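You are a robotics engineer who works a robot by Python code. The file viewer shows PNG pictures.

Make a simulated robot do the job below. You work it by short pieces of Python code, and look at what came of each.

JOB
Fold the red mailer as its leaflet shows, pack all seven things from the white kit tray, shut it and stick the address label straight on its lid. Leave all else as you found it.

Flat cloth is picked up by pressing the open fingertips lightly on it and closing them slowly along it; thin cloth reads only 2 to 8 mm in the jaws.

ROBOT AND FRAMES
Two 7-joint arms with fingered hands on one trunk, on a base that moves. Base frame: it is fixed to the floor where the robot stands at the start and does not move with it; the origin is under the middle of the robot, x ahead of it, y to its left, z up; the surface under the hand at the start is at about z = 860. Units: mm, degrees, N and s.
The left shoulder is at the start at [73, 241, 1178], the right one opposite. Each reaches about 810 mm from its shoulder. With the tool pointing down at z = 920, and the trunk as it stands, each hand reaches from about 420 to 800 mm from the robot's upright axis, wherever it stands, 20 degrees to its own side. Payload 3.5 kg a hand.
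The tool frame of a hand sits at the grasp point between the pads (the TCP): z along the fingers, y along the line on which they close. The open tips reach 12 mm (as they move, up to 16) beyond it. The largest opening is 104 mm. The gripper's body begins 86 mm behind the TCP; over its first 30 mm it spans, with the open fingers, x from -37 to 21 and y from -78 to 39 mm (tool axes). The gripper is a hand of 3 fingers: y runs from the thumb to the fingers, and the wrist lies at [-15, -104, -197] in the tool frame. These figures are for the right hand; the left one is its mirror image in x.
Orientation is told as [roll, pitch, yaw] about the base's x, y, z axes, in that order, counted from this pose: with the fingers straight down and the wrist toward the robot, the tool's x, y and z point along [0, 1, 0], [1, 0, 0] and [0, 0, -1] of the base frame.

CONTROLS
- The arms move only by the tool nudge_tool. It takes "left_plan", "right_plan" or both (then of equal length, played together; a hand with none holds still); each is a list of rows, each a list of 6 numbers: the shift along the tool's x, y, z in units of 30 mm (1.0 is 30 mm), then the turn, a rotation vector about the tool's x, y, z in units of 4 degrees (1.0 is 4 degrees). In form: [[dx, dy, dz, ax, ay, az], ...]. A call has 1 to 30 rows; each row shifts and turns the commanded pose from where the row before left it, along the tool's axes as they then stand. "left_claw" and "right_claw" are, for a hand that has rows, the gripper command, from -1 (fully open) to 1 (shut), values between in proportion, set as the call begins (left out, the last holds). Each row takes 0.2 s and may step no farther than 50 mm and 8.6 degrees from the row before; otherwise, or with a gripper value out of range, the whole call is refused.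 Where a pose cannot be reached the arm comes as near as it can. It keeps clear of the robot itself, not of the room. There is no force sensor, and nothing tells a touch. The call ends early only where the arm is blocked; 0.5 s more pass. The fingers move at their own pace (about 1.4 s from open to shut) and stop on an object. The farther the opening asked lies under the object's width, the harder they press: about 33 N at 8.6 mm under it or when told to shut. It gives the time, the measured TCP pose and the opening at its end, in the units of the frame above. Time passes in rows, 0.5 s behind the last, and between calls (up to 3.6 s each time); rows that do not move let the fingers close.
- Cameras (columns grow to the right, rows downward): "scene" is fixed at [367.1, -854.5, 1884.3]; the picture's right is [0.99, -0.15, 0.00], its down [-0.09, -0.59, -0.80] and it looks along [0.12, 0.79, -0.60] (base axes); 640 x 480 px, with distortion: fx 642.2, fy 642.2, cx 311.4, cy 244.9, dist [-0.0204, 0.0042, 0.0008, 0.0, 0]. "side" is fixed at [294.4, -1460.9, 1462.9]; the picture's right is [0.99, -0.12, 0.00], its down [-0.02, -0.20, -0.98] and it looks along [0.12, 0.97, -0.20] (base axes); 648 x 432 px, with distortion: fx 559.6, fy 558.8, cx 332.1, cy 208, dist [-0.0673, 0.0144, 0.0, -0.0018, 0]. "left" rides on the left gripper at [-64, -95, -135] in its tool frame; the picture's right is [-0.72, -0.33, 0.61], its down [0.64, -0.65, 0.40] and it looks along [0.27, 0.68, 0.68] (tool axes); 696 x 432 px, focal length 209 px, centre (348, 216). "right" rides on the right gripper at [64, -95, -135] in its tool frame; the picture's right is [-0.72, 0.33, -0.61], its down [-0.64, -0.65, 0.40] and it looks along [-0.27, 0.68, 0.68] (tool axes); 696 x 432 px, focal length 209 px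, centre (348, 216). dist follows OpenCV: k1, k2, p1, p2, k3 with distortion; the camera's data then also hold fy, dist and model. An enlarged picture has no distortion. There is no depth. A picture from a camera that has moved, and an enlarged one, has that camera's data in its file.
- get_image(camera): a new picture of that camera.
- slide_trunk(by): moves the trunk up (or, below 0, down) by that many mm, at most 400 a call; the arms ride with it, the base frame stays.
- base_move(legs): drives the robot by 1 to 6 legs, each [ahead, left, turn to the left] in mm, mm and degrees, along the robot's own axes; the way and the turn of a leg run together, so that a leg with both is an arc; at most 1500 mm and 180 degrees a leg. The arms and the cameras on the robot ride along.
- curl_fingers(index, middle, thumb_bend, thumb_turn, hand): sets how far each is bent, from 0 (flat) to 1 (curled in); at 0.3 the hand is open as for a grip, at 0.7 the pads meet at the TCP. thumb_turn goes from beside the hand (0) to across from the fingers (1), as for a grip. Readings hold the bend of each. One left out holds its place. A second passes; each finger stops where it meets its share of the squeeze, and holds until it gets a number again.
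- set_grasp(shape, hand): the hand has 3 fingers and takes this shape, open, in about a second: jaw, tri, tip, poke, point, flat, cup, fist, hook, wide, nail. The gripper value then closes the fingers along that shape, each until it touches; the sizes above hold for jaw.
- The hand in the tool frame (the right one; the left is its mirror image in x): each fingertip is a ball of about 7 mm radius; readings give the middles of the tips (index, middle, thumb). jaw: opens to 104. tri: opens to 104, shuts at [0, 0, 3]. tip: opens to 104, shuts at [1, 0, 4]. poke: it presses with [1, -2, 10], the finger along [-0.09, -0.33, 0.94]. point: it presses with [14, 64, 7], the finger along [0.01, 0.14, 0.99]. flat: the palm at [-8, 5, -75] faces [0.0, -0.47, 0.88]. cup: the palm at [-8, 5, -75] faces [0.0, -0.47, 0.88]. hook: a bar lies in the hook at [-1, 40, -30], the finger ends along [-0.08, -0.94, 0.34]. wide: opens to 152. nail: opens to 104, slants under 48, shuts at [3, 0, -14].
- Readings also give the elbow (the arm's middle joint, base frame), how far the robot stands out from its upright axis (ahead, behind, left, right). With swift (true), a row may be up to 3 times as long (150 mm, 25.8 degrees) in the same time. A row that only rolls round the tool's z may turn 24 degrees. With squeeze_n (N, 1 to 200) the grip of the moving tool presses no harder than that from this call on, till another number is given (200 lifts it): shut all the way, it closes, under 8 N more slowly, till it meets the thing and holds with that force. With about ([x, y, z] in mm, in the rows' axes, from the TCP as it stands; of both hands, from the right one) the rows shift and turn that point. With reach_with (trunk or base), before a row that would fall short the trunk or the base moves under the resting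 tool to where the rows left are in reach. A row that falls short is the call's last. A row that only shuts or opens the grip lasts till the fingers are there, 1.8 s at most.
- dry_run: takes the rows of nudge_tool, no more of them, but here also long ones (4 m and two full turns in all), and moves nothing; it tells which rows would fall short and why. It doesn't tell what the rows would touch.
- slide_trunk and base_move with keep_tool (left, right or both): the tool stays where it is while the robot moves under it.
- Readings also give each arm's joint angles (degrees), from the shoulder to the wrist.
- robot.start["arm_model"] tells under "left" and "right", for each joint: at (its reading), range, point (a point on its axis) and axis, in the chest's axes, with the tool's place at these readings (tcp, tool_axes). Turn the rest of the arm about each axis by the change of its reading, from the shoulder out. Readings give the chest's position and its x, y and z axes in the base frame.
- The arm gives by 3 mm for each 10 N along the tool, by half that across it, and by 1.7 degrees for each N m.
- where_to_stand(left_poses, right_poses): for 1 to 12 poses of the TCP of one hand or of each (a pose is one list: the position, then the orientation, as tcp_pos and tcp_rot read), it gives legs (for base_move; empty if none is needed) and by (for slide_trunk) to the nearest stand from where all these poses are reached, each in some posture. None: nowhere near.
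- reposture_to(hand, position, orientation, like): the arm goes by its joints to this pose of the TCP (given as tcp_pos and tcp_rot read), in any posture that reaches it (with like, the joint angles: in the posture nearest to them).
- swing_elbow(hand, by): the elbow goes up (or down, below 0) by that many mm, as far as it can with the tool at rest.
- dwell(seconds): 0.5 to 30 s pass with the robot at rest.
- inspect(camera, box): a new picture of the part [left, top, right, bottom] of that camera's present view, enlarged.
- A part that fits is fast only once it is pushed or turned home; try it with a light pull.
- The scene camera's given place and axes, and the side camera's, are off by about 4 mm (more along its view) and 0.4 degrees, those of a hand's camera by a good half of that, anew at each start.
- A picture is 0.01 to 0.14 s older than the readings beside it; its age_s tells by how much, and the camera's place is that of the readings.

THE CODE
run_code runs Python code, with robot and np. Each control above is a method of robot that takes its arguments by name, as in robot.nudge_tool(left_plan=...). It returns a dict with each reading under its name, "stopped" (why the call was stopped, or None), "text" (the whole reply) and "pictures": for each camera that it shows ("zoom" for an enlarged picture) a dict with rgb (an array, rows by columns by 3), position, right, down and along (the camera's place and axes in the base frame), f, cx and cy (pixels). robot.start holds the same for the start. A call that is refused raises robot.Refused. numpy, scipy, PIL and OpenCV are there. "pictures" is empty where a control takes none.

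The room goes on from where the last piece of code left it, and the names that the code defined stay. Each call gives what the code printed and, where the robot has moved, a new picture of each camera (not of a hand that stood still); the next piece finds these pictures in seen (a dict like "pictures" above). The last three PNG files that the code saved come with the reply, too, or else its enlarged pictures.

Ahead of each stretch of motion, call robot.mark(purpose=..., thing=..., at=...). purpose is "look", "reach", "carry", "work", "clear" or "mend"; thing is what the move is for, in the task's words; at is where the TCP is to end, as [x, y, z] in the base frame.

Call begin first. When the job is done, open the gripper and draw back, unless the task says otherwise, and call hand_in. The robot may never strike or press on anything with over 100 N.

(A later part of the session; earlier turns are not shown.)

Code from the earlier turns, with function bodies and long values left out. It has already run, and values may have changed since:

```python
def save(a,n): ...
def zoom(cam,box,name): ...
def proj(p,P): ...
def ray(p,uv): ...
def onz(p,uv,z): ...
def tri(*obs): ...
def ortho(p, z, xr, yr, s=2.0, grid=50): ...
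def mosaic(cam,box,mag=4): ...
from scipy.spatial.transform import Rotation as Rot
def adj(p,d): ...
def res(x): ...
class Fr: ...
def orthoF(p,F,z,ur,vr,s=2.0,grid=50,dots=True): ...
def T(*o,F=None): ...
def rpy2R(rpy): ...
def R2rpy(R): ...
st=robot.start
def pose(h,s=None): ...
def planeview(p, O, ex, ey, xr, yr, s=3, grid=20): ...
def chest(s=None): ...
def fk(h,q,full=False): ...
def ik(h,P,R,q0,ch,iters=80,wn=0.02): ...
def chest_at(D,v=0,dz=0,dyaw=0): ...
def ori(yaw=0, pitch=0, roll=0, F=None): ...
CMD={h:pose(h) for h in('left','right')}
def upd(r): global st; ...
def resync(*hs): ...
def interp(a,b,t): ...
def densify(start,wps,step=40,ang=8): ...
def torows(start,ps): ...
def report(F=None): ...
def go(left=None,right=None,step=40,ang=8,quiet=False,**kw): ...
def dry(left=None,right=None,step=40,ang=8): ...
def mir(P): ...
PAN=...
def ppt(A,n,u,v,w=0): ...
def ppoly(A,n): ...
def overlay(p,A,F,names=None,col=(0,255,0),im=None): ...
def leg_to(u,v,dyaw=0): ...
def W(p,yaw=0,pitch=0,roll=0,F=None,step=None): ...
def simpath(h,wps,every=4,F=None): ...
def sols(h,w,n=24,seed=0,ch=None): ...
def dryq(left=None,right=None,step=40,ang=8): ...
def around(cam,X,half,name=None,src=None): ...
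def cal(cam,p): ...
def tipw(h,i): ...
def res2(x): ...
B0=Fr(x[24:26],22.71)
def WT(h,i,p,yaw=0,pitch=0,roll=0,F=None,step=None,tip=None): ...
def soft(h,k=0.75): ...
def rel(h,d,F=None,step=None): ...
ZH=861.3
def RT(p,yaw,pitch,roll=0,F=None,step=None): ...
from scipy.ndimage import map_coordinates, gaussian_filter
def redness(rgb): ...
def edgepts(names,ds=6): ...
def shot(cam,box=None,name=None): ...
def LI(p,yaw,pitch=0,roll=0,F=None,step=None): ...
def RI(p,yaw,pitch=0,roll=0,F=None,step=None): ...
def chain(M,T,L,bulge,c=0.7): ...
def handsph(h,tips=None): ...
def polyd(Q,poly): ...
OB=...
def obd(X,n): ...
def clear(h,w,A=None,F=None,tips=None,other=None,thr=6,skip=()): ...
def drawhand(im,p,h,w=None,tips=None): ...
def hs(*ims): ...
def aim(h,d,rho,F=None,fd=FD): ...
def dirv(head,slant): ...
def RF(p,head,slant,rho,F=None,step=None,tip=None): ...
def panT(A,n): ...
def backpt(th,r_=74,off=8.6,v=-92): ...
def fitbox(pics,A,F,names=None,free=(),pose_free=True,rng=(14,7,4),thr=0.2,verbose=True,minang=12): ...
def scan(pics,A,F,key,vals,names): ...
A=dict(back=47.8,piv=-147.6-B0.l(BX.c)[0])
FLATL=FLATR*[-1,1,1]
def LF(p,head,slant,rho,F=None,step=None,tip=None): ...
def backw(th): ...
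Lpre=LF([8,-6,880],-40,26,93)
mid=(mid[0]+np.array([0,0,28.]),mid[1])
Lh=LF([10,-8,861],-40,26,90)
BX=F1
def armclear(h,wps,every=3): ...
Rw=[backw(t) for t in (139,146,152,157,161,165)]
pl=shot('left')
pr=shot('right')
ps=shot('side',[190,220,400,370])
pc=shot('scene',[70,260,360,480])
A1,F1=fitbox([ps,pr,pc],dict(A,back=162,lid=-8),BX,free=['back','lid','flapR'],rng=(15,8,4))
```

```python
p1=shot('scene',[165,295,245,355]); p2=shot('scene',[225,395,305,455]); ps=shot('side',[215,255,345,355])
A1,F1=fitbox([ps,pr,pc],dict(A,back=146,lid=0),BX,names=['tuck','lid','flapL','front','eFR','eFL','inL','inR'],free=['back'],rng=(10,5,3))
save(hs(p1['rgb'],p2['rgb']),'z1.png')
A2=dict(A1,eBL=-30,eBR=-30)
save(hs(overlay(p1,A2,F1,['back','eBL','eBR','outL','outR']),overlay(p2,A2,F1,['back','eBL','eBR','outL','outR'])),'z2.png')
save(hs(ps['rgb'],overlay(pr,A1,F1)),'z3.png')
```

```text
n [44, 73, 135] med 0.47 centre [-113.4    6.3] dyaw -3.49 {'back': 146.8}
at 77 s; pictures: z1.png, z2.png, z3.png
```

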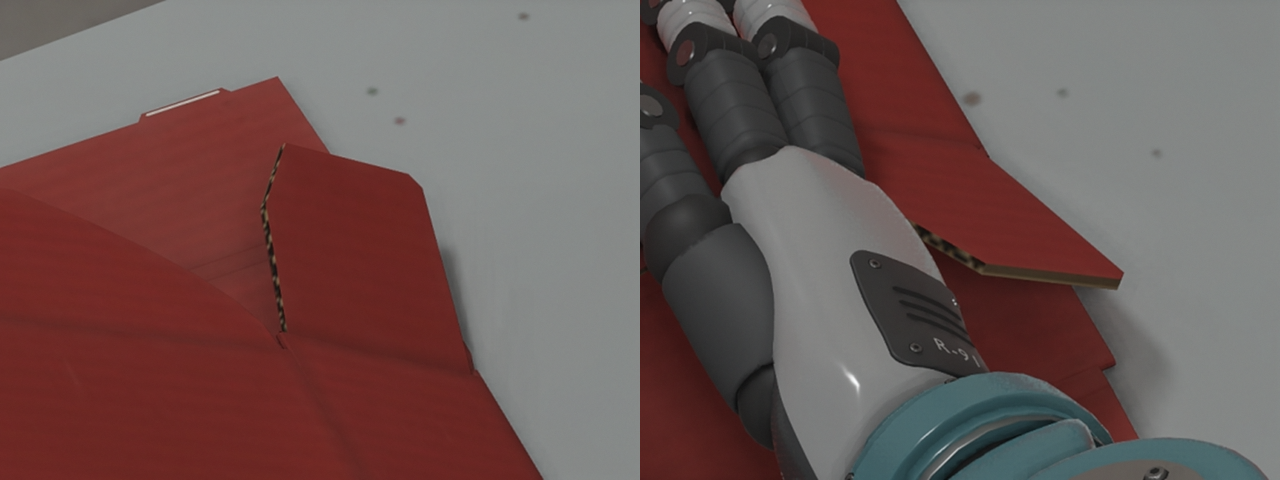

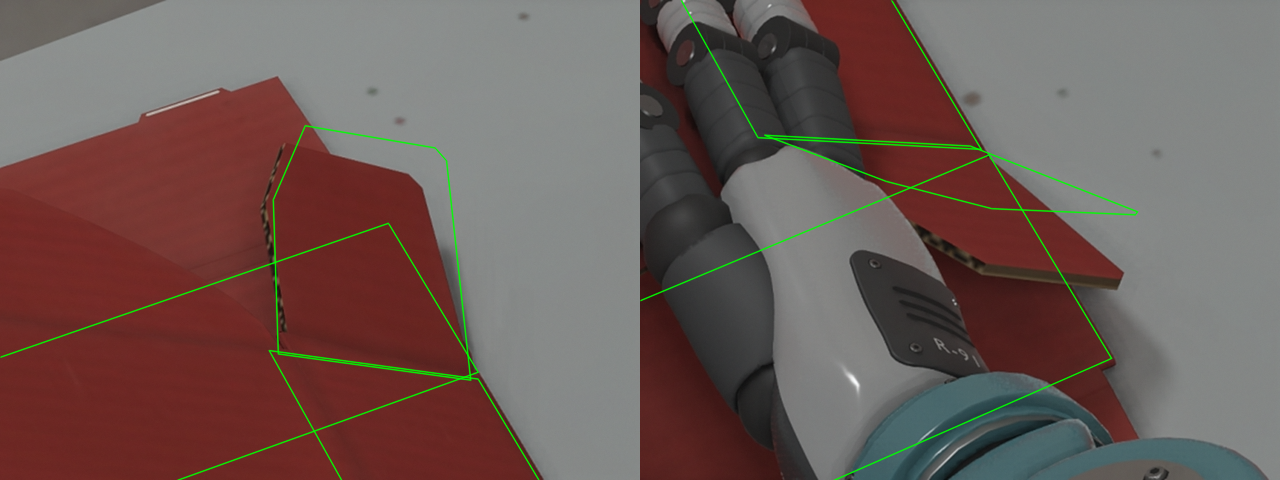

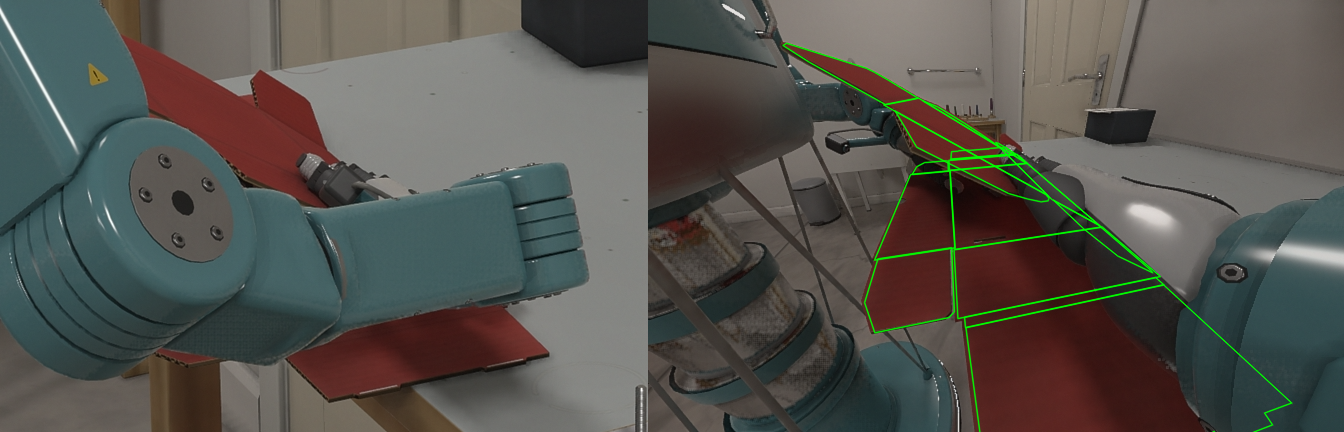

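```python
BX=F1
r=upd(robot.dwell(seconds=20)); report(); print(st['right_fingertips'])
pr=shot('right'); ps=shot('side',[190,220,400,370]); pc=shot('scene',[70,260,360,480])
_=fitbox([ps,pr,pc],dict(A,back=146,lid=0),BX,names=['tuck','lid','flapL','front','eFR','eFL','inL','inR'],free=['back'],rng=(6,3))
r=go(right=[backw(t) for t in (155,145,133,121,109,97,86,76,66,57)]); print(st['right_fingertips'])
pc=shot('scene',[70,160,400,450]); pl=shot('left'); pr=shot('right'); ps=shot('side',[190,180,400,370])
b0=scan([pc,ps],{},BX,'back',np.arange(40,100,1.5),['tuck','flapL','flapR']); print(b0)
A1,F1=fitbox([pc,ps,pl,pr],dict(A,back=b0),BX,free=['back','lid','eBL','eBR','flapR'],rng=(8,4))
print(clear('right',pose('right'),A1,F1,thr=12))
save(hs(overlay(pc,A1,F1),overlay(ps,A1,F1)),'z1.png')
```

```text
left tcp [-178.6   54.2  817.3] err [ 1.1 -0.3  4. ] [-0.7 -1.1 -0.3] w 96.1 tips [-125.6  -11.9  869.6] [-101.1   -2.6  867.5] [-175.6   -2.4  879.5] q [-11  24 -36 117  12 -36  -3]
right tcp [-167.2 -131.1  871.7] err [ 6.   2.4 11.1] [ 2.6 -2.9 -1.2] w 0.0 tips [-107.4  -65.   917.9] [-89.7 -61.4 901. ] [-138.5 -100.5  943.7] q [ 15  40 -32  89 108 -67 -42]
[[11.5, 96.5, -25.2], [-11.0, 105.7, -20.5], [40.2, 56.3, -46.5]]
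n [45, 71, 139] med 0.63 centre [-113.7    6.7] dyaw -3.54 {'back': 146.9}
left tcp [-179.1   53.9  817.1] err [ 0.5 -0.6  3.8] [-0.6 -1.  -0.5] w 96.1 tips [-126.3  -12.5  869.2] [-101.2   -4.7  867.5] [-176.3   -2.7  879.2] q [-11  24 -36 117  12 -36  -3]
right tcp [ -20.7 -132.9 1009.9] err [-1.3  1.5  1.6] [-0.2 -0.3 -0.1] w 0.0 tips [ 17.  -99.5 923. ] [ -2.9 -89.1 912.6] [  36.8 -141.4  950.2] q [ 32  36 -38  66 139 -72  60]
[[11.5, 96.5, -25.2], [-11.0, 105.7, -20.5], [40.2, 56.3, -46.5]]
82.0
n [83, 70, 40, 13] med 0.92 centre [-115.1    5. ] dyaw -4.21 {'back': 81.0, 'lid': 1.7, 'eBL': -22.6, 'eBR': 135.7, 'flapR': -5.6}
at 101 s; pictures: scene, right, side, z1.png
```

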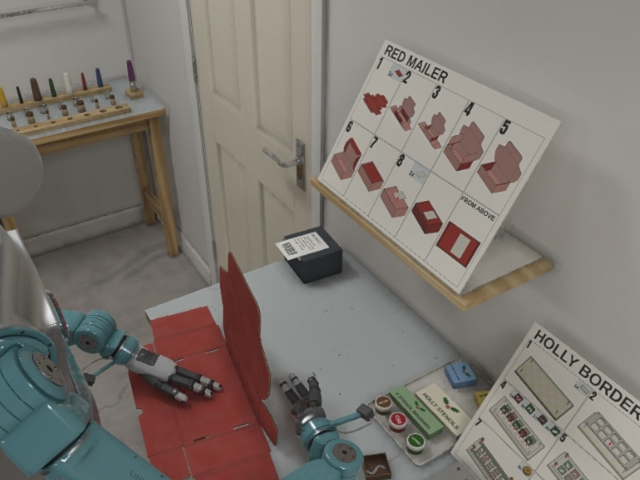

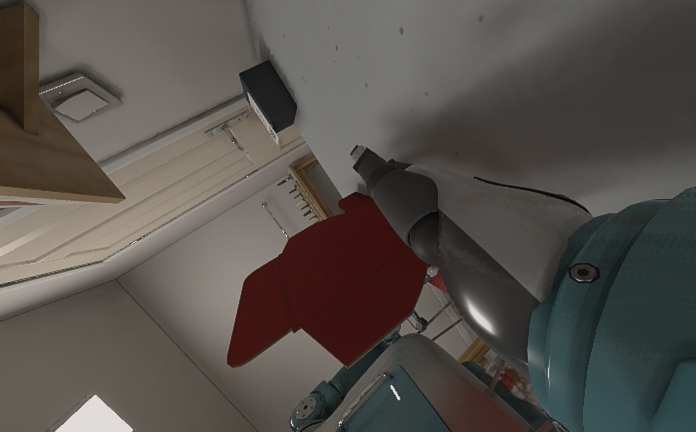

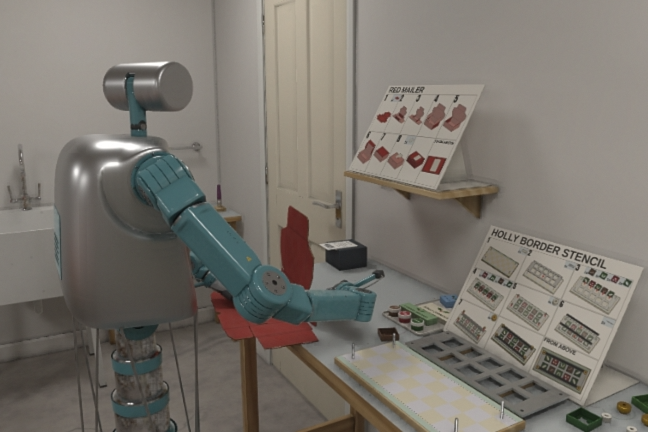

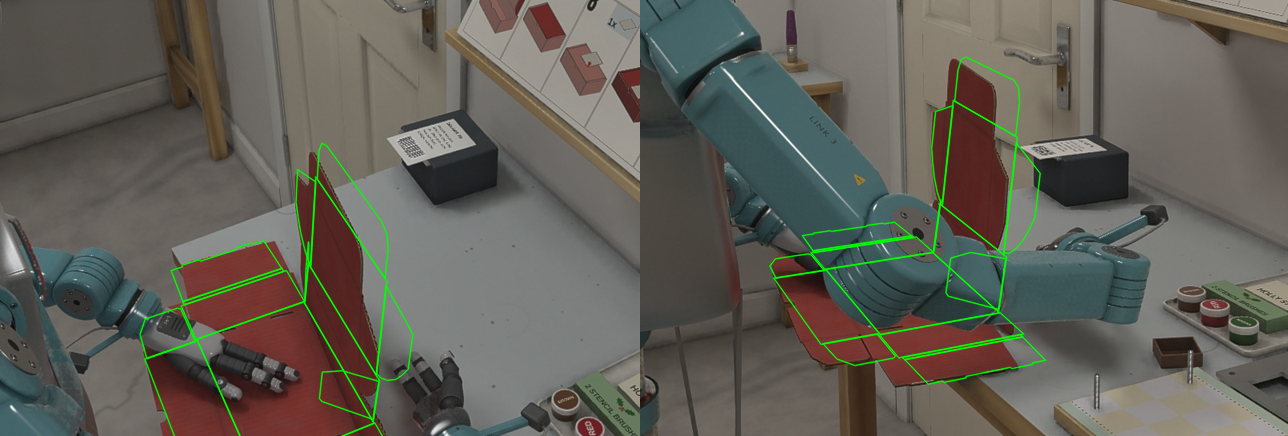

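```python
def score(pics,Rm,A2,F,names,dd=3):
    sc=0
    for n in names:
        E=edgepts([n]); R,t=panT(A2,n); X=np.array([[*e[1],0] for e in E]); N=np.array([[*e[2],0] for e in E])
        for p,rm in zip(pics,Rm):
            ui=proj(p,F.w((X-dd*N)@R.T+t)); uo=proj(p,F.w((X+dd*N)@R.T+t))
            vi=map_coordinates(rm,[ui[:,1],ui[:,0]],order=1); vo=map_coordinates(rm,[uo[:,1],uo[:,0]],order=1,cval=1)
            sc+=((vi>.2)&(vo<.2)).sum()
    return sc
def scanpose(pics,A,F,names,du=(-30,31,6),dv=(-18,19,6),dy=(-14,6,2),dd=4):
    Rm=[redness(p['rgb']) for p in pics]; best=(-1,None)
    for a in np.arange(*du):
        for b in np.arange(*dv):
            for c in np.arange(*dy):
                G=Fr(F.w([a,b,0]),F.yaw+c); s_=score(pics,Rm,A,G,names,dd)
                if s_>best[0]: best=(s_,G)
    return best[1]
flatn=['front','eFR','eFL','inL','inR']
pc=shot('scene',[70,210,400,480])
G=scanpose([pc,ps,pl],A,BX,flatn)
_,G=fitbox([pc,ps,pl],A,G,names=flatn,rng=(8,4))
b0=scan([pc,ps,pr],{},G,'back',np.arange(60,110,1.),['tuck','flapL','flapR']); print(b0)
A1,F1=fitbox([pc,ps,pl,pr],dict(A,back=b0),G,free=['back','lid','flapR','eBL'],rng=(6,4))
save(hs(overlay(pc,A1,F1),overlay(ps,A1,F1)),'z1.png'); save(overlay(pl,A1,F1),'z2.png')
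```

```text
n [97, 104, 38] med 0.65 centre [-125.4    3.4] dyaw -9.62 {}
86.0
n [212, 227, 81, 153] med 0.52 centre [-125.4    3.9] dyaw -9.63 {'back': 84.7, 'lid': 1.4, 'flapR': 1.6, 'eBL': -5.5}
at 101 s; pictures: z1.png, z2.png
```

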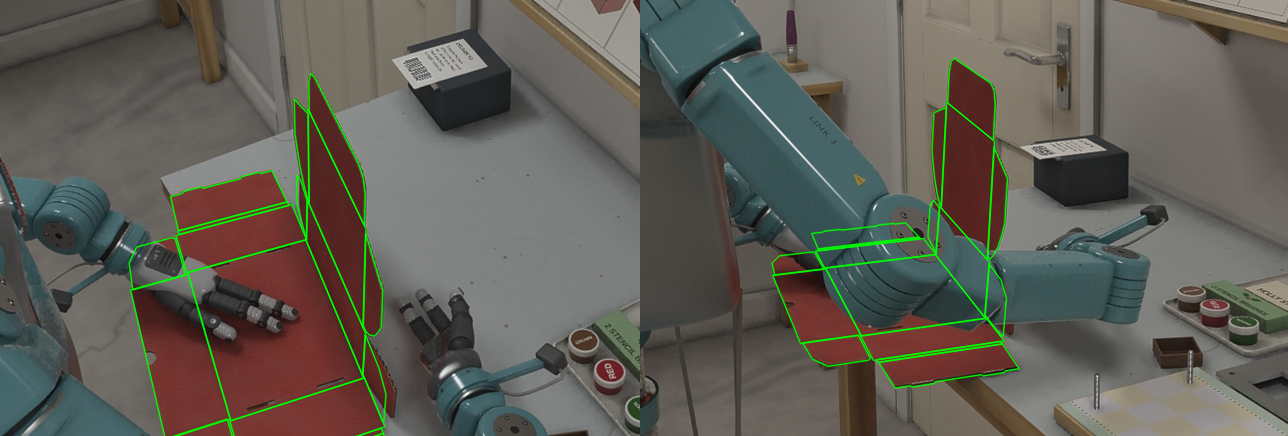

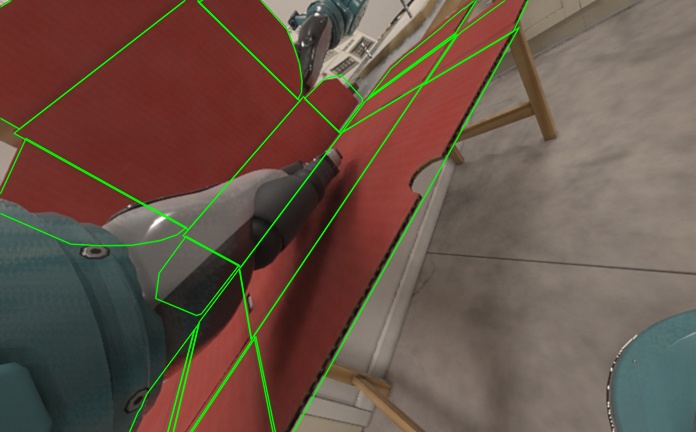

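```python
HW=1.4
def panT(A,n):
    par,p,a,_=PAN[n]
    if par is None:
        Ri=Rot.from_rotvec(np.radians(A.get('tilt',0))*np.array([0,-1.,0])).as_matrix(); p=np.array([A.get('piv',-41),0,-1.4])
        return Ri,np.array([0,0,ZH+A.get('dz',0)])+p-Ri@p
    R,t=panT(A,par); p=np.array([*p,HW]); Ri=Rot.from_rotvec(np.radians(A.get(n,0))*np.array([*a,0.])).as_matrix()
    return R@Ri, t+R@(p-Ri@p)
A1,F1=fitbox([pc,ps,pl,pr],A1,F1,free=['back','lid','flapR','eBL'],rng=(5,3)); BX=F1
A=dict(back=A1['back'],lid=A1['lid'],eBL=-5,eBR=-5)
MR=np.array(st['right_fingertips'][1]); POKEL=np.array([[-1.9,0.4,2.9],[8.8,-2.3,-46.8],[-6.9,-3.4,-40.7]])
def frontw(th):
    p=ppt(dict(front=th),'front',-74.5-57,-55,-1.4-np.interp(th,[-10,0,40,150],[7,7,5,4]))
    return RF(p,np.interp(th,[0,60,100,150],[90,87,86,88]),np.interp(th,[0,60,100,150],[-5,0,8,12]),min(85,115-th))
Lh=LI([17,18,861.5],-90,14,0,F=BX)
Rw=[RF([125,-200,925],88,20,-70),RF([-20,-215,935],90,15,10),RF([-165,-200,885],90,5,65),RF([-162,-165,845],90,-3,85),frontw(-7)]
for w in densify(CMD['right'],Rw): 
    c=clear('right',w,A,thr=8)
    if c: print('>',BX.l(w[0]+w[1]@MR),c)
for th in(0,20,45,70,90,110,130,147):
    print(th,'R:',clear('right',frontw(th),dict(A,front=th),thr=2,other=(Lh,POKEL)),' || L:',clear('left',Lh,dict(A,front=th),tips=POKEL,thr=8,skip=('base','table')))
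arc=[frontw(t) for t in range(0,151,10)]
print(armclear('right',Rw+arc)); simpath('right',Rw+arc,every=8); dryq(right=Rw+arc)
```

```text
n [183, 203, 77, 150] med 0.54 centre [-125.6    3.9] dyaw -9.57 {'back': 84.2, 'lid': 2.6, 'flapR': 2.4, 'eBL': -7.3}
> [-140.6  -91.7  845.7] eFR/mid0:8 eFR/mid1:6 eFR/mid2:6 front/mid1:6 front/mid2:6
> [-129.9  -55.   846. ] front/mid1:6 front/mid2:6
0 R: front/mid0:1 front/mid1:-1 front/mid2:-1  || L: flapL/wrist:5
20 R: eFR/mid0:0 eFR/mid1:1 front/mid0:-1 front/mid1:-2 front/mid2:-2  || L: flapL/wrist:5
45 R: eFR/mid0:-2 eFR/mid1:0 front/mid0:-3 front/mid1:-3 front/mid2:-3  || L: flapL/wrist:5
70 R: eFR/mid0:-2 eFR/mid1:0 front/mid0:-3 front/mid1:-4 front/mid2:-4  || L: flapL/wrist:5
90 R: eFR/mid0:-1 eFR/mid1:1 front/mid0:-2 front/mid1:-3 front/mid2:-3  || L: flapL/wrist:5
110 R: eFR/mid0:1 front/mid0:0 front/mid1:-3 front/mid2:-3  || L: flapL/wrist:5
130 R: front/mid0:2 front/mid1:-2 front/mid2:-3  || L: flapL/wrist:5
147 R: front/mid1:-1 front/mid2:-3  || L: flapL/wrist:5
(44, 'bolt2', 0)
  0 e 0 m 28 [ 27  40 -32  71 136 -74  62] elb [-325. -420. 1069.] wr [ -57. -391.  992.]
  8 e 0 m 27 [ -1  44   0  87 122 -88  21] elb [-433. -444. 1059.] wr [-161. -470. 1000.]
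  16 e 0 m 29 [-29  37  12 100 113 -86 -49] elb [-546. -424. 1065.] wr [-288. -453.  960.]
  24 e 0 m 30 [ -21   18    2   76  107  -85 -122] elb [-539. -331. 1009.] wr [-338. -367.  817.]
  32 e 0 m 41 [-24  18  -6  96 103 -71 -97] elb [-552. -328. 1012.] wr [-310. -298.  874.]
  40 e 0 m 36 [-24  27 -10 108 105 -66 -47] elb [-545. -372. 1028.] wr [-293. -301.  927.]
  48 e 0 m 33 [-18  33 -12 111 109 -65   0] elb [-512. -394. 1030.] wr [-256. -304.  958.]
  54 e 0 m 38 [-12  32 -13 106 113 -66  30] elb [-487. -389. 1021.] wr [-227. -306.  957.]
every row is in reach
at 101 s; pictures: scene, side
```

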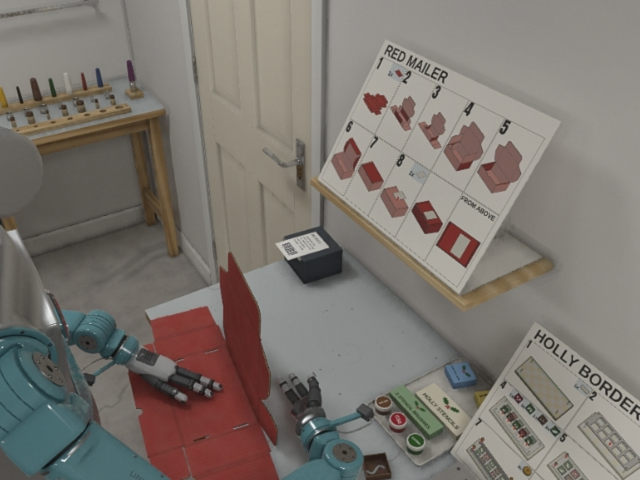

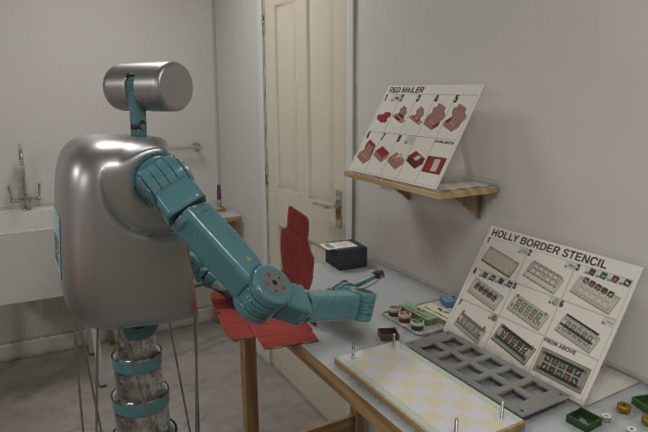

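```python
Lm=LF([15,-25,925],-72,48,90)
Lw=[rel('left',[-3,2,22]),Lm]
for w in densify(CMD['left'],Lw)[1:]: print('>',clear('left',w,A,thr=8))
print(BX.l(Lm[0]),clear('left',Lm,A,tips=POKEL,thr=15))
robot.mark(purpose="reach",thing="front wall of the red mailer",at=[float(v) for v in frontw(-7)[0]])
r=go(left=Lw,right=Rw[:1],quiet=True); soft('left',.3); soft('right',.3)
r=upd(robot.set_grasp(shape='poke',hand='left'))
r=go(left=[LI([17,18,885],-90,14,0,F=BX,step=15),LI([17,18,872],-90,14,0,F=BX,step=6),Lh+(3.5,)],right=Rw[1:],left_claw=-1.0)
print(st['left_fingertips'],st['right_fingertips'])
pl=shot('left'); pr=shot('right'); pc=shot('scene',[70,210,400,480])
A1,F1=fitbox([pc,pl,pr],A,BX,free=['back'],rng=(8,4))
```

```text
> 
> 
> 
> 
> 
> 
[-28.4  74.  917. ] 
left tcp [-105.5   18.8  873.1] err [-1.7 -0.8  8.9] [-0.5  0.3  0. ] w 0.1 tips [-107.5   17.4  871.1] [-94.   32.5 917.4] [-109.2   32.4  911.8] q [ 33  20 -44  87  80 -71 -66]
right tcp [-289.6  -80.8  749.7] err [ 0.9  1.  -6.1] [-0.2  0.2 -0.1] w 0.0 tips [-285.6  -33.5  838.2] [-261.6  -27.5  839.7] [-322.   -71.1  825.9] q [ -14   18  -13   75  112  -72 -122]
[[-1.7, 1.1, 2.4], [8.9, -3.8, -46.8], [-6.0, -2.7, -40.6]] [[11.5, 96.5, -25.2], [-11.0, 105.7, -20.5], [40.2, 56.3, -46.5]]
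n [190, 109, 71] med 0.74 centre [-125.5    3.4] dyaw -9.67 {'back': 84.0}
at 110 s; pictures: scene, right, left, side, 262_zoom.png
```

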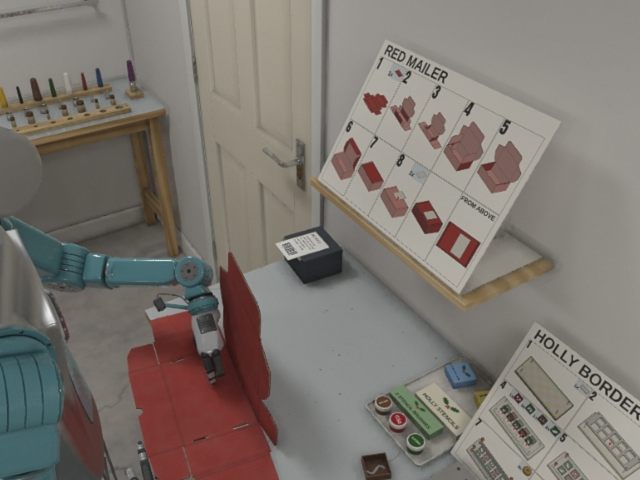

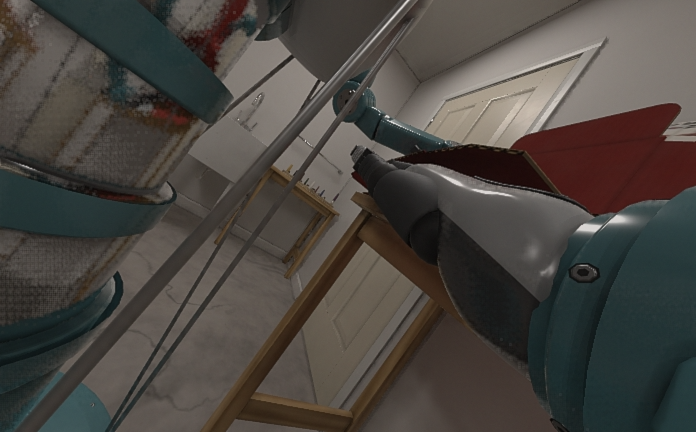

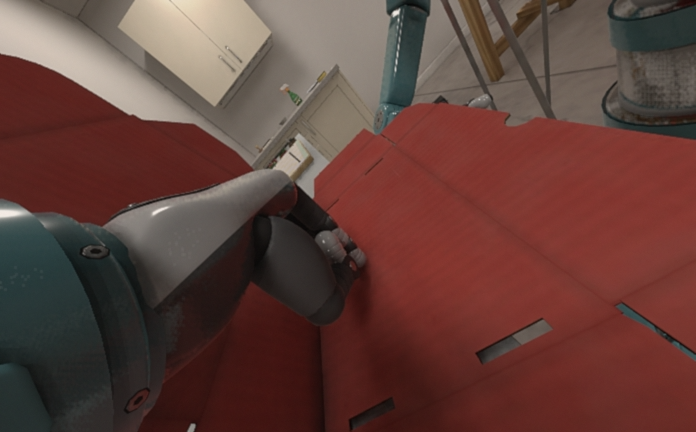

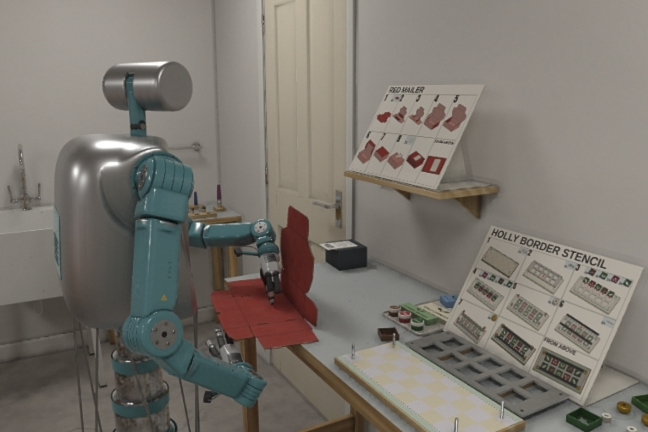

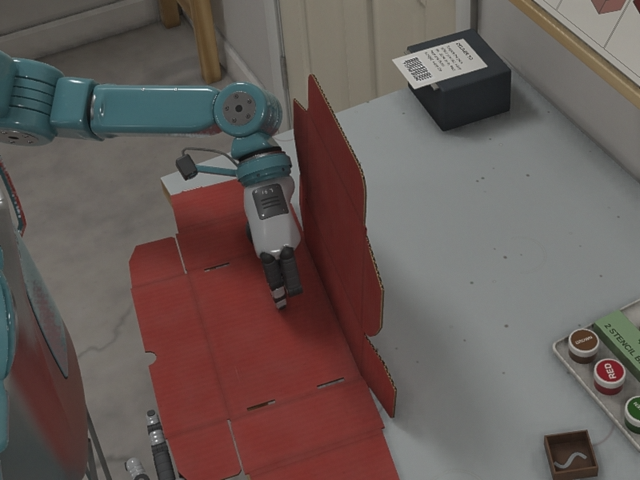

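```python
BX=F1; soft('right',.6)
robot.mark(purpose="work",thing="front wall of the red mailer, folded up and creased",at=[float(v) for v in frontw(150)[0]])
r=go(right=[frontw(t) for t in (0,8,17,27,38,50,62,74,86,98,110,121,131,139)]); print(st['left_fingertips'],st['right_fingertips'])
pl=shot('left'); pr=shot('right'); pc=shot('scene',[70,280,330,480]); ps=shot('side',[195,250,360,360])
_,F1=fitbox([pc,pl,pr,ps],A,BX,names=['tuck','lid','flapL','flapR','inL','inR','outL','outR'],free=['back'],rng=(10,5,3))
A1=dict(A,front=135)
save(hs(overlay(pc,A1,F1),overlay(pl,A1,F1)),'z1.png'); print(F1.l(tipw('right',1)))
```

```text
left tcp [-102.    17.8  871.6] err [ 1.8 -1.8  7.4] [-0.7 -0.1  0.2] w 0.1 tips [-104.    16.4  869.6] [-90.9  31.7 915.9] [-106.    31.5  910.2] q [ 33  20 -44  87  79 -71 -66]
right tcp [-254.4  -83.1  967.5] err [-0.1 -0.6  5.5] [ 0.5 -0.1  0.5] w 0.0 tips [-165.2  -51.2  934.4] [-172.3  -43.2  912.9] [-171.4  -88.4  972.7] q [-10  42 -24 109 122 -57  14]
[[-1.7, 1.1, 2.4], [8.9, -3.8, -46.8], [-6.0, -2.7, -40.6]] [[11.5, 96.5, -25.2], [-10.2, 104.3, -18.5], [40.2, 56.3, -46.5]]
n [84, 59, 89, 85] med 0.56 centre [-122.8    2.5] dyaw -8.24 {'back': 82.2}
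[-42.4 -52.2 912.9]
at 115 s; pictures: scene, right, side, z1.png
```

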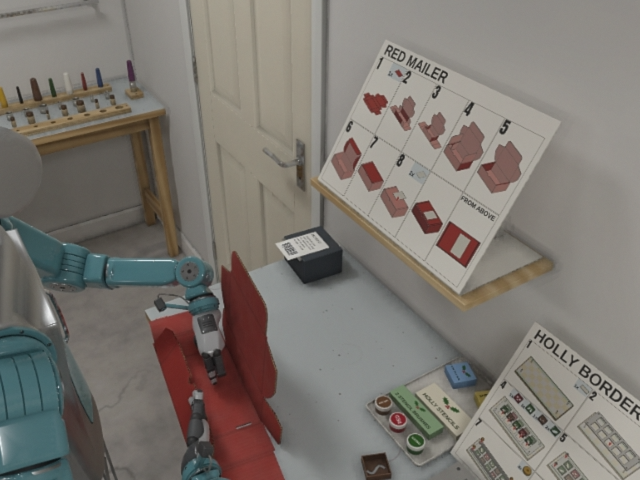

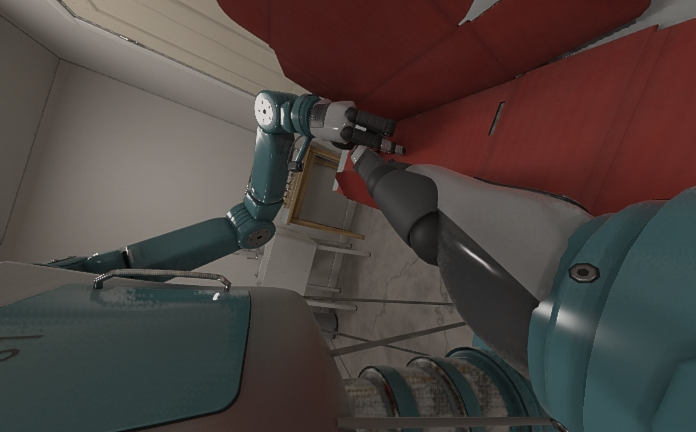

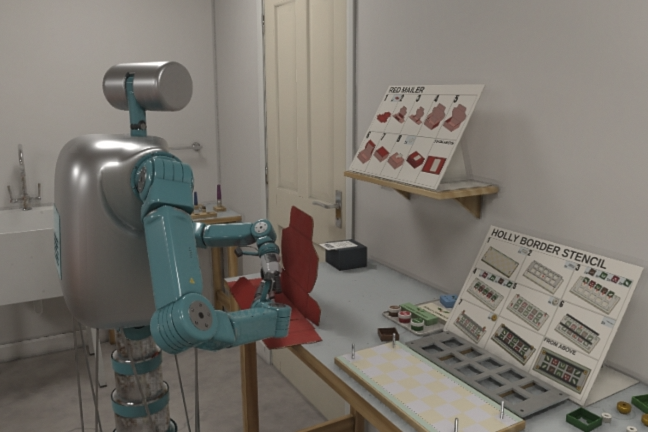

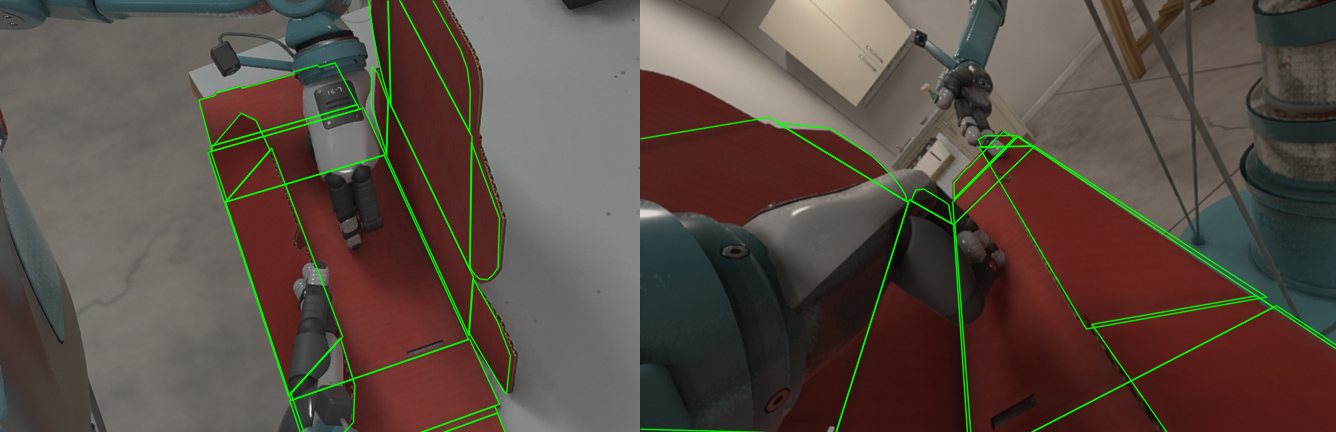

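```python
BX=F1
r=go(right=[frontw(t) for t in (146,152,157,162)]); print(st['right_fingertips'])
r=upd(robot.dwell(seconds=12)); report()
pl=shot('left'); print(BX.l(tipw('right',1)))
ims=[overlay(pl,dict(A,front=f),BX,['front','eFL'],col=c) for f,c in((147,(0,255,0)),)]
r=go(right=[frontw(t) for t in (152,142,130,118,106,94,82,70)]); print(st['right_fingertips'])
pl=shot('left'); pr=shot('right'); pc=shot('scene',[70,230,400,480]); ps=shot('side',[195,190,400,360])
f0=scan([pl,pc,ps],A,BX,'front',np.arange(60,100,1.),['front','eFL','eFR']); print(f0)
A1,F1=fitbox([pc,pl,pr,ps],dict(A,front=f0),BX,free=['back','lid','front','eFL','eFR','eBL','eBR'],rng=(8,5,3))
save(hs(ims[0],overlay(pl,A1,F1)),'z1.png'); save(hs(overlay(pc,A1,F1),overlay(ps,A1,F1)),'z2.png')
```

```text
left tcp [-103.6   17.4  872.2] err [ 0.2 -2.1  8. ] [-0.6 -0.2  0.2] w 0.1 tips [-104.9   16.5  869.2] [-92.5  31.3 916.6] [-107.6   31.1  910.8] q [ 33  20 -44  87  79 -70 -66]
right tcp [-215.3  -86.8  979. ] err [-3.9  0.5  9.8] [ 0.7 -0.4  0.6] w 0.0 tips [-143.4  -55.3  916.4] [-163.4  -43.8  905.3] [-136.7  -94.8  952.3] q [ -3  43 -28 103 129 -57  33]
[[11.5, 96.5, -25.2], [-10.7, 98.5, -12.5], [40.2, 56.3, -46.5]]
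left tcp [-103.5   21.1  871.7] err [0.3 1.5 7.5] [-0.2 -0.2  0.2] w 0.1 tips [-105.9   18.6  868.4] [-92.4  34.6 916.2] [-107.5   34.5  910.4] q [ 33  20 -44  87  79 -71 -66]
right tcp [-216.4  -85.6  978.5] err [-5.   1.8  9.3] [ 1.7 -0.   1.4] w 0.0 tips [-145.3  -52.1  916.1] [-161.4  -41.3  900.8] [-137.9  -92.1  951.3] q [ -2  42 -28 102 130 -58  32]
[-31.9 -48.8 900.8]
left tcp [-100.7   19.1  872.4] err [ 3.1 -0.5  8.2] [-0.6 -0.1  0.2] w 0.1 tips [-103.2   15.8  869.5] [-89.6  32.9 916.8] [-104.7   32.7  911. ] q [ 33  20 -44  87  79 -71 -66]
right tcp [-311.8  -88.7  863.9] err [-0.5  0.1  1.1] [-0.4  0.   0.3] w 0.0 tips [-250.8  -42.4  928.8] [-231.8  -35.7  914. ] [-287.   -79.6  943. ] q [-21  33 -16 105 111 -62 -61]
[[11.5, 96.5, -25.2], [-10.9, 105.9, -19.4], [40.2, 56.3, -46.5]]
90.0
n [137, 77, 35, 206] med 0.42 centre [-120.8   -2.6] dyaw -6.72 {'back': 83.0, 'lid': 2.2, 'front': 89.1, 'eFL': 0.6, 'eFR': 0.1, 'eBL': -7.0, 'eBR': -8.5}
at 133 s; pictures: scene, right, side, z1.png, z2.png
```

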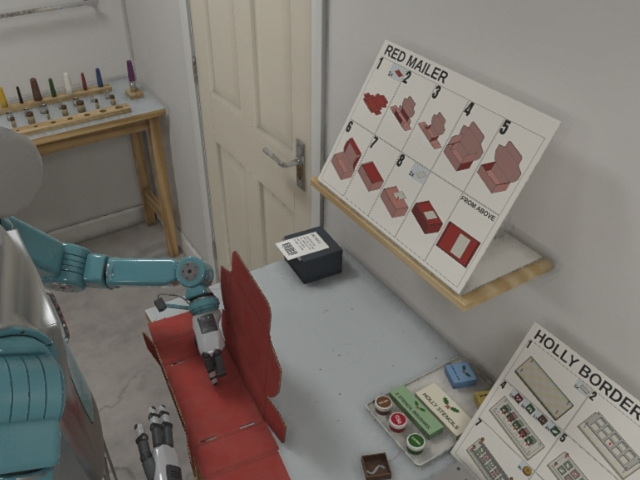

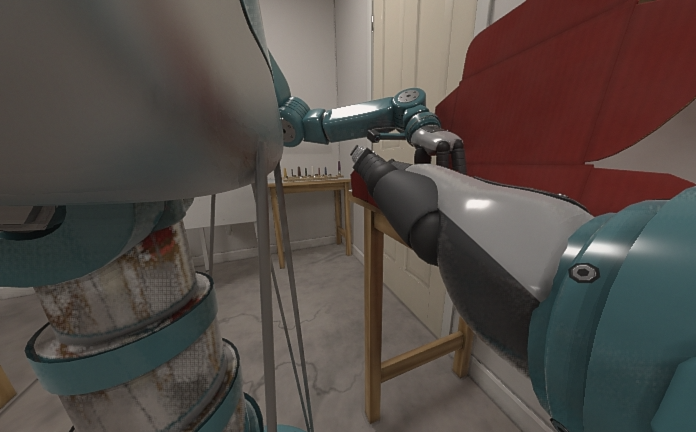

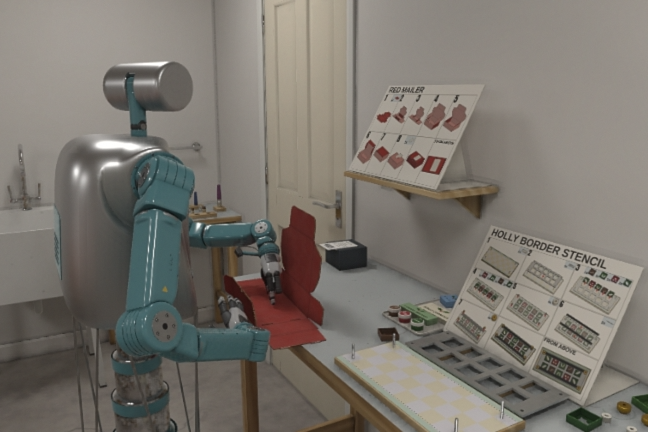

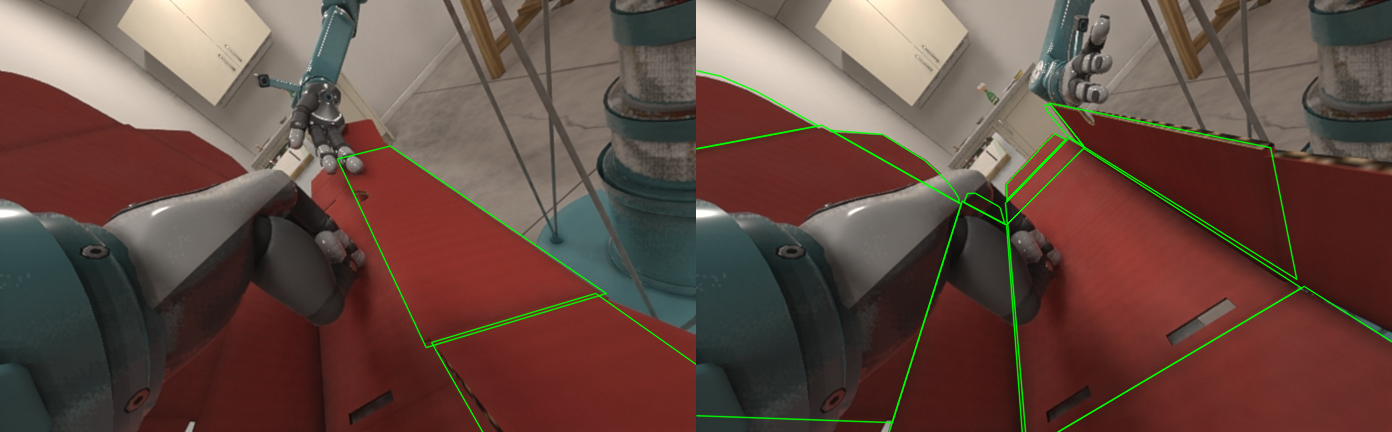

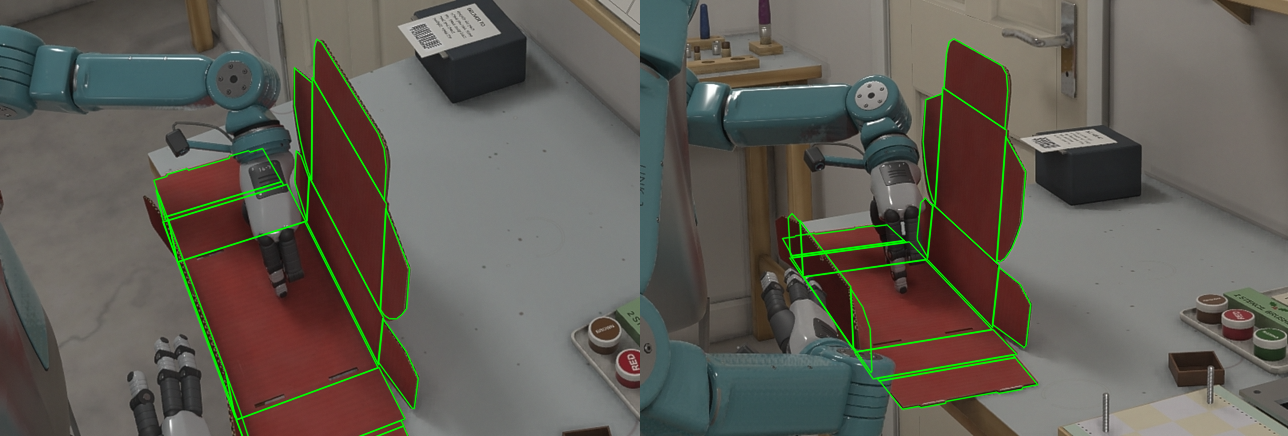

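```python
BX=F1; A=dict(back=83,lid=2,front=89,eFL=-11,eFR=-8,eBL=-7,eBR=-8); MR=np.array(st['right_fingertips'][1])
def earpt(n,phi,r_=54,z=32,off=6):
    sg=1 if n[2]=='L' else -1; uu=(74.5+z)*(1 if n[1]=='B' else -1)
    return ppt(dict(A,**{n:phi}),n,uu,sg*(112+r_),-1.4-off)
def earF(phi): return RF(earpt('eFR',phi),np.interp(phi,[0,90,150],[86,90,95]),17,5)
pre=[RF([-108,-110,907],88,10,25),earF(-24)]
for w in densify(CMD['right'],pre): print('>',clear('right',w,A,thr=4))
for ph in(-8,20,50,90,120,145): print(ph,clear('right',earF(ph),dict(A,eFR=ph),thr=3,other=(pose('left'),)))
arc=[earF(p) for p in(-10,5,20,35,50,65,80,95,110,124,136,146)]
if dryq(right=pre+arc):
    robot.mark(purpose="work",thing="front right ear of the red mailer",at=[float(v) for v in arc[-1][0]])
    r=go(right=pre+arc); print(st['right_fingertips'],BX.l(tipw('right',1)))
    pl=shot('left',[300,90,460,200]); pc=shot('scene',[160,395,270,480])
    save(hs(overlay(pc,dict(A,eFR=140),BX,['front','eFR']),overlay(pl,dict(A,eFR=140),BX,['front','eFR'])),'z1.png')
```

```text
> 
> 
> 
> 
> 
> 
-8 eFR/idx2:2 eFR/mid1:-1 eFR/mid2:-1
20 eFR/mid2:-1
50 eFR/mid2:-1
90 eFR/idx2:3 eFR/mid2:-1
120 eFR/idx2:1 eFR/mid2:-1
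145 eFR/idx2:-1 eFR/mid2:-1
every row is in reach
left tcp [-100.9   19.   872.4] err [ 3.  -0.6  8.2] [-0.5 -0.1  0.2] w 0.1 tips [-103.3   15.7  869.5] [-89.7  32.8 916.8] [-104.8   32.6  911. ] q [ 33  20 -44  87  79 -71 -66]
right tcp [-252.7 -128.2  919.9] err [ 2.3 -0.   2.2] [-0.1 -0.  -0.1] w 96.1 tips [-167.2  -73.8  922.3] [-163.3  -69.1  897.8] [-183.4 -107.2  961.2] q [  0  45 -26 102 114 -69  -8]
[[11.9, 97.2, -26.2], [-10.4, 107.1, -19.5], [40.2, 56.3, -46.5]] [-34.4 -71.1 897.8]
at 137 s; pictures: scene, right, side, z1.png
```

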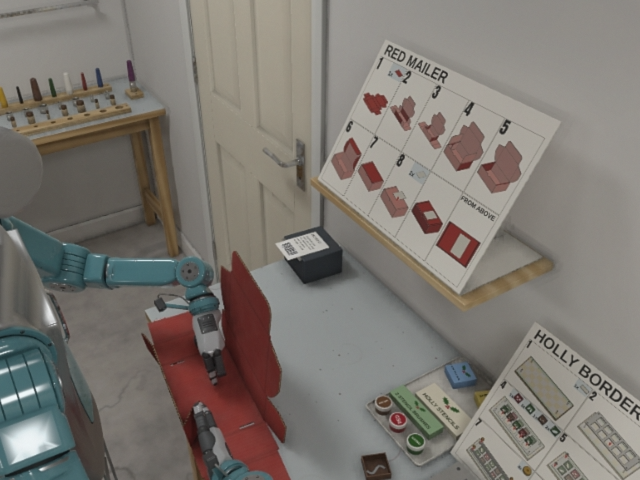

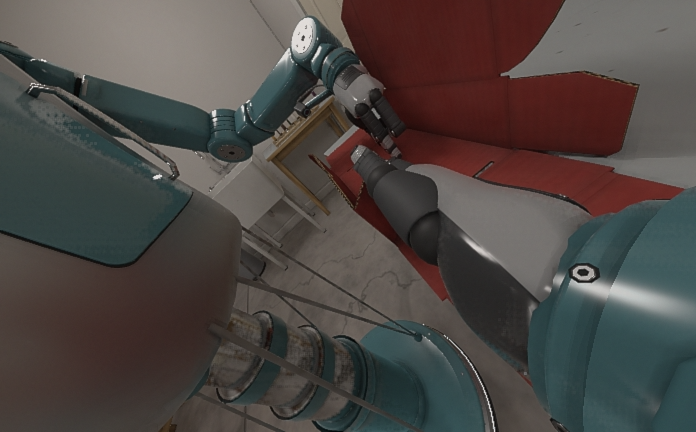

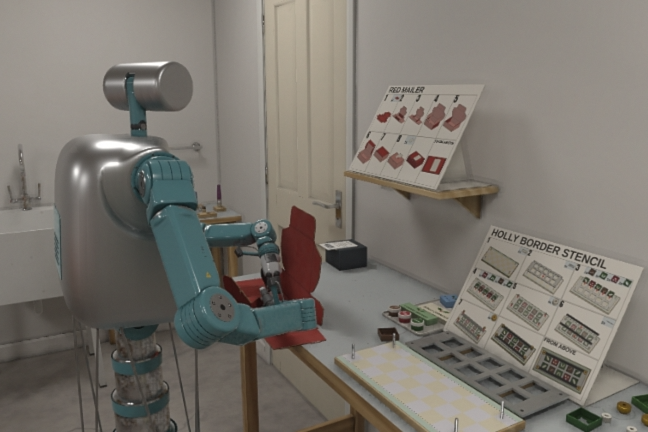

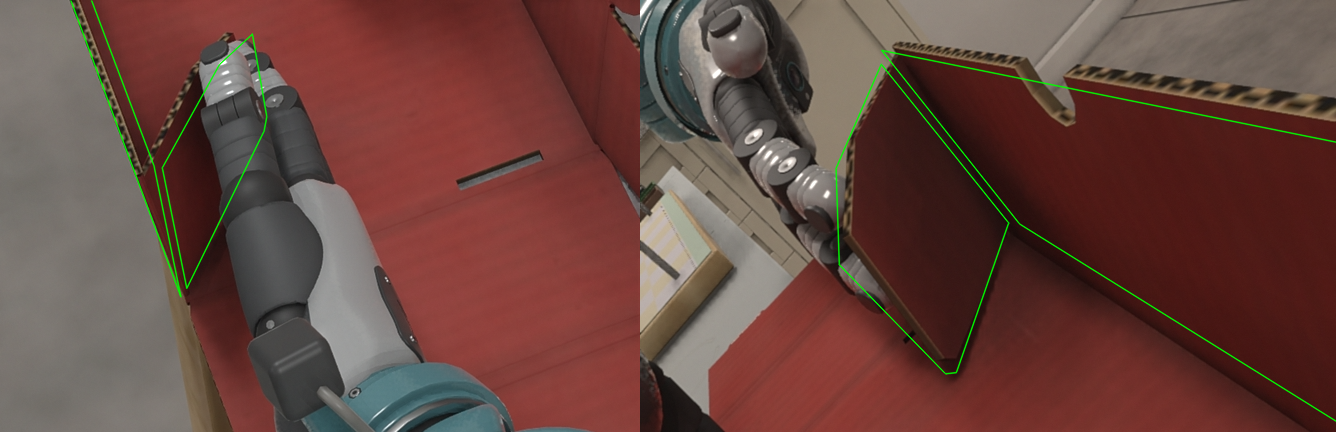

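```python
r=go(right=[earF(p) for p in(132,116,100,84,70,60)])
pl=shot('left',[280,80,460,200]); pc=shot('scene',[160,385,285,480]); pr=shot('right')
def multi(p,A,F,n,vals,names=None):
    im=None; cols=[(0,255,0),(255,255,0),(0,255,255),(255,0,255)]
    for v,c in zip(vals,cols): im=overlay(p,dict(A,**{n:v}),F,names or [n],c,im)
    return im
save(hs(multi(pc,A,BX,'eFR',(70,80,90)),multi(pl,A,BX,'eFR',(70,80,90))),'z1.png')
```

```text
left tcp [-100.9   19.   872.4] err [ 2.9 -0.5  8.2] [-0.6  0.   0.2] w 0.1 tips [-103.4   15.8  869.5] [-89.7  32.9 916.7] [-104.8   32.7  911. ] q [ 33  20 -44  87  80 -71 -66]
right tcp [-263.2 -193.6  919.6] err [ 1.2 -0.4  1.8] [ 0.   0.1 -0. ] w 96.1 tips [-174.4 -147.7  921.8] [-167.7 -145.7  896.9] [-192.  -180.   960.8] q [-11  52 -15 100 122 -70 -16]
at 139 s; pictures: scene, right, side, z1.png
```

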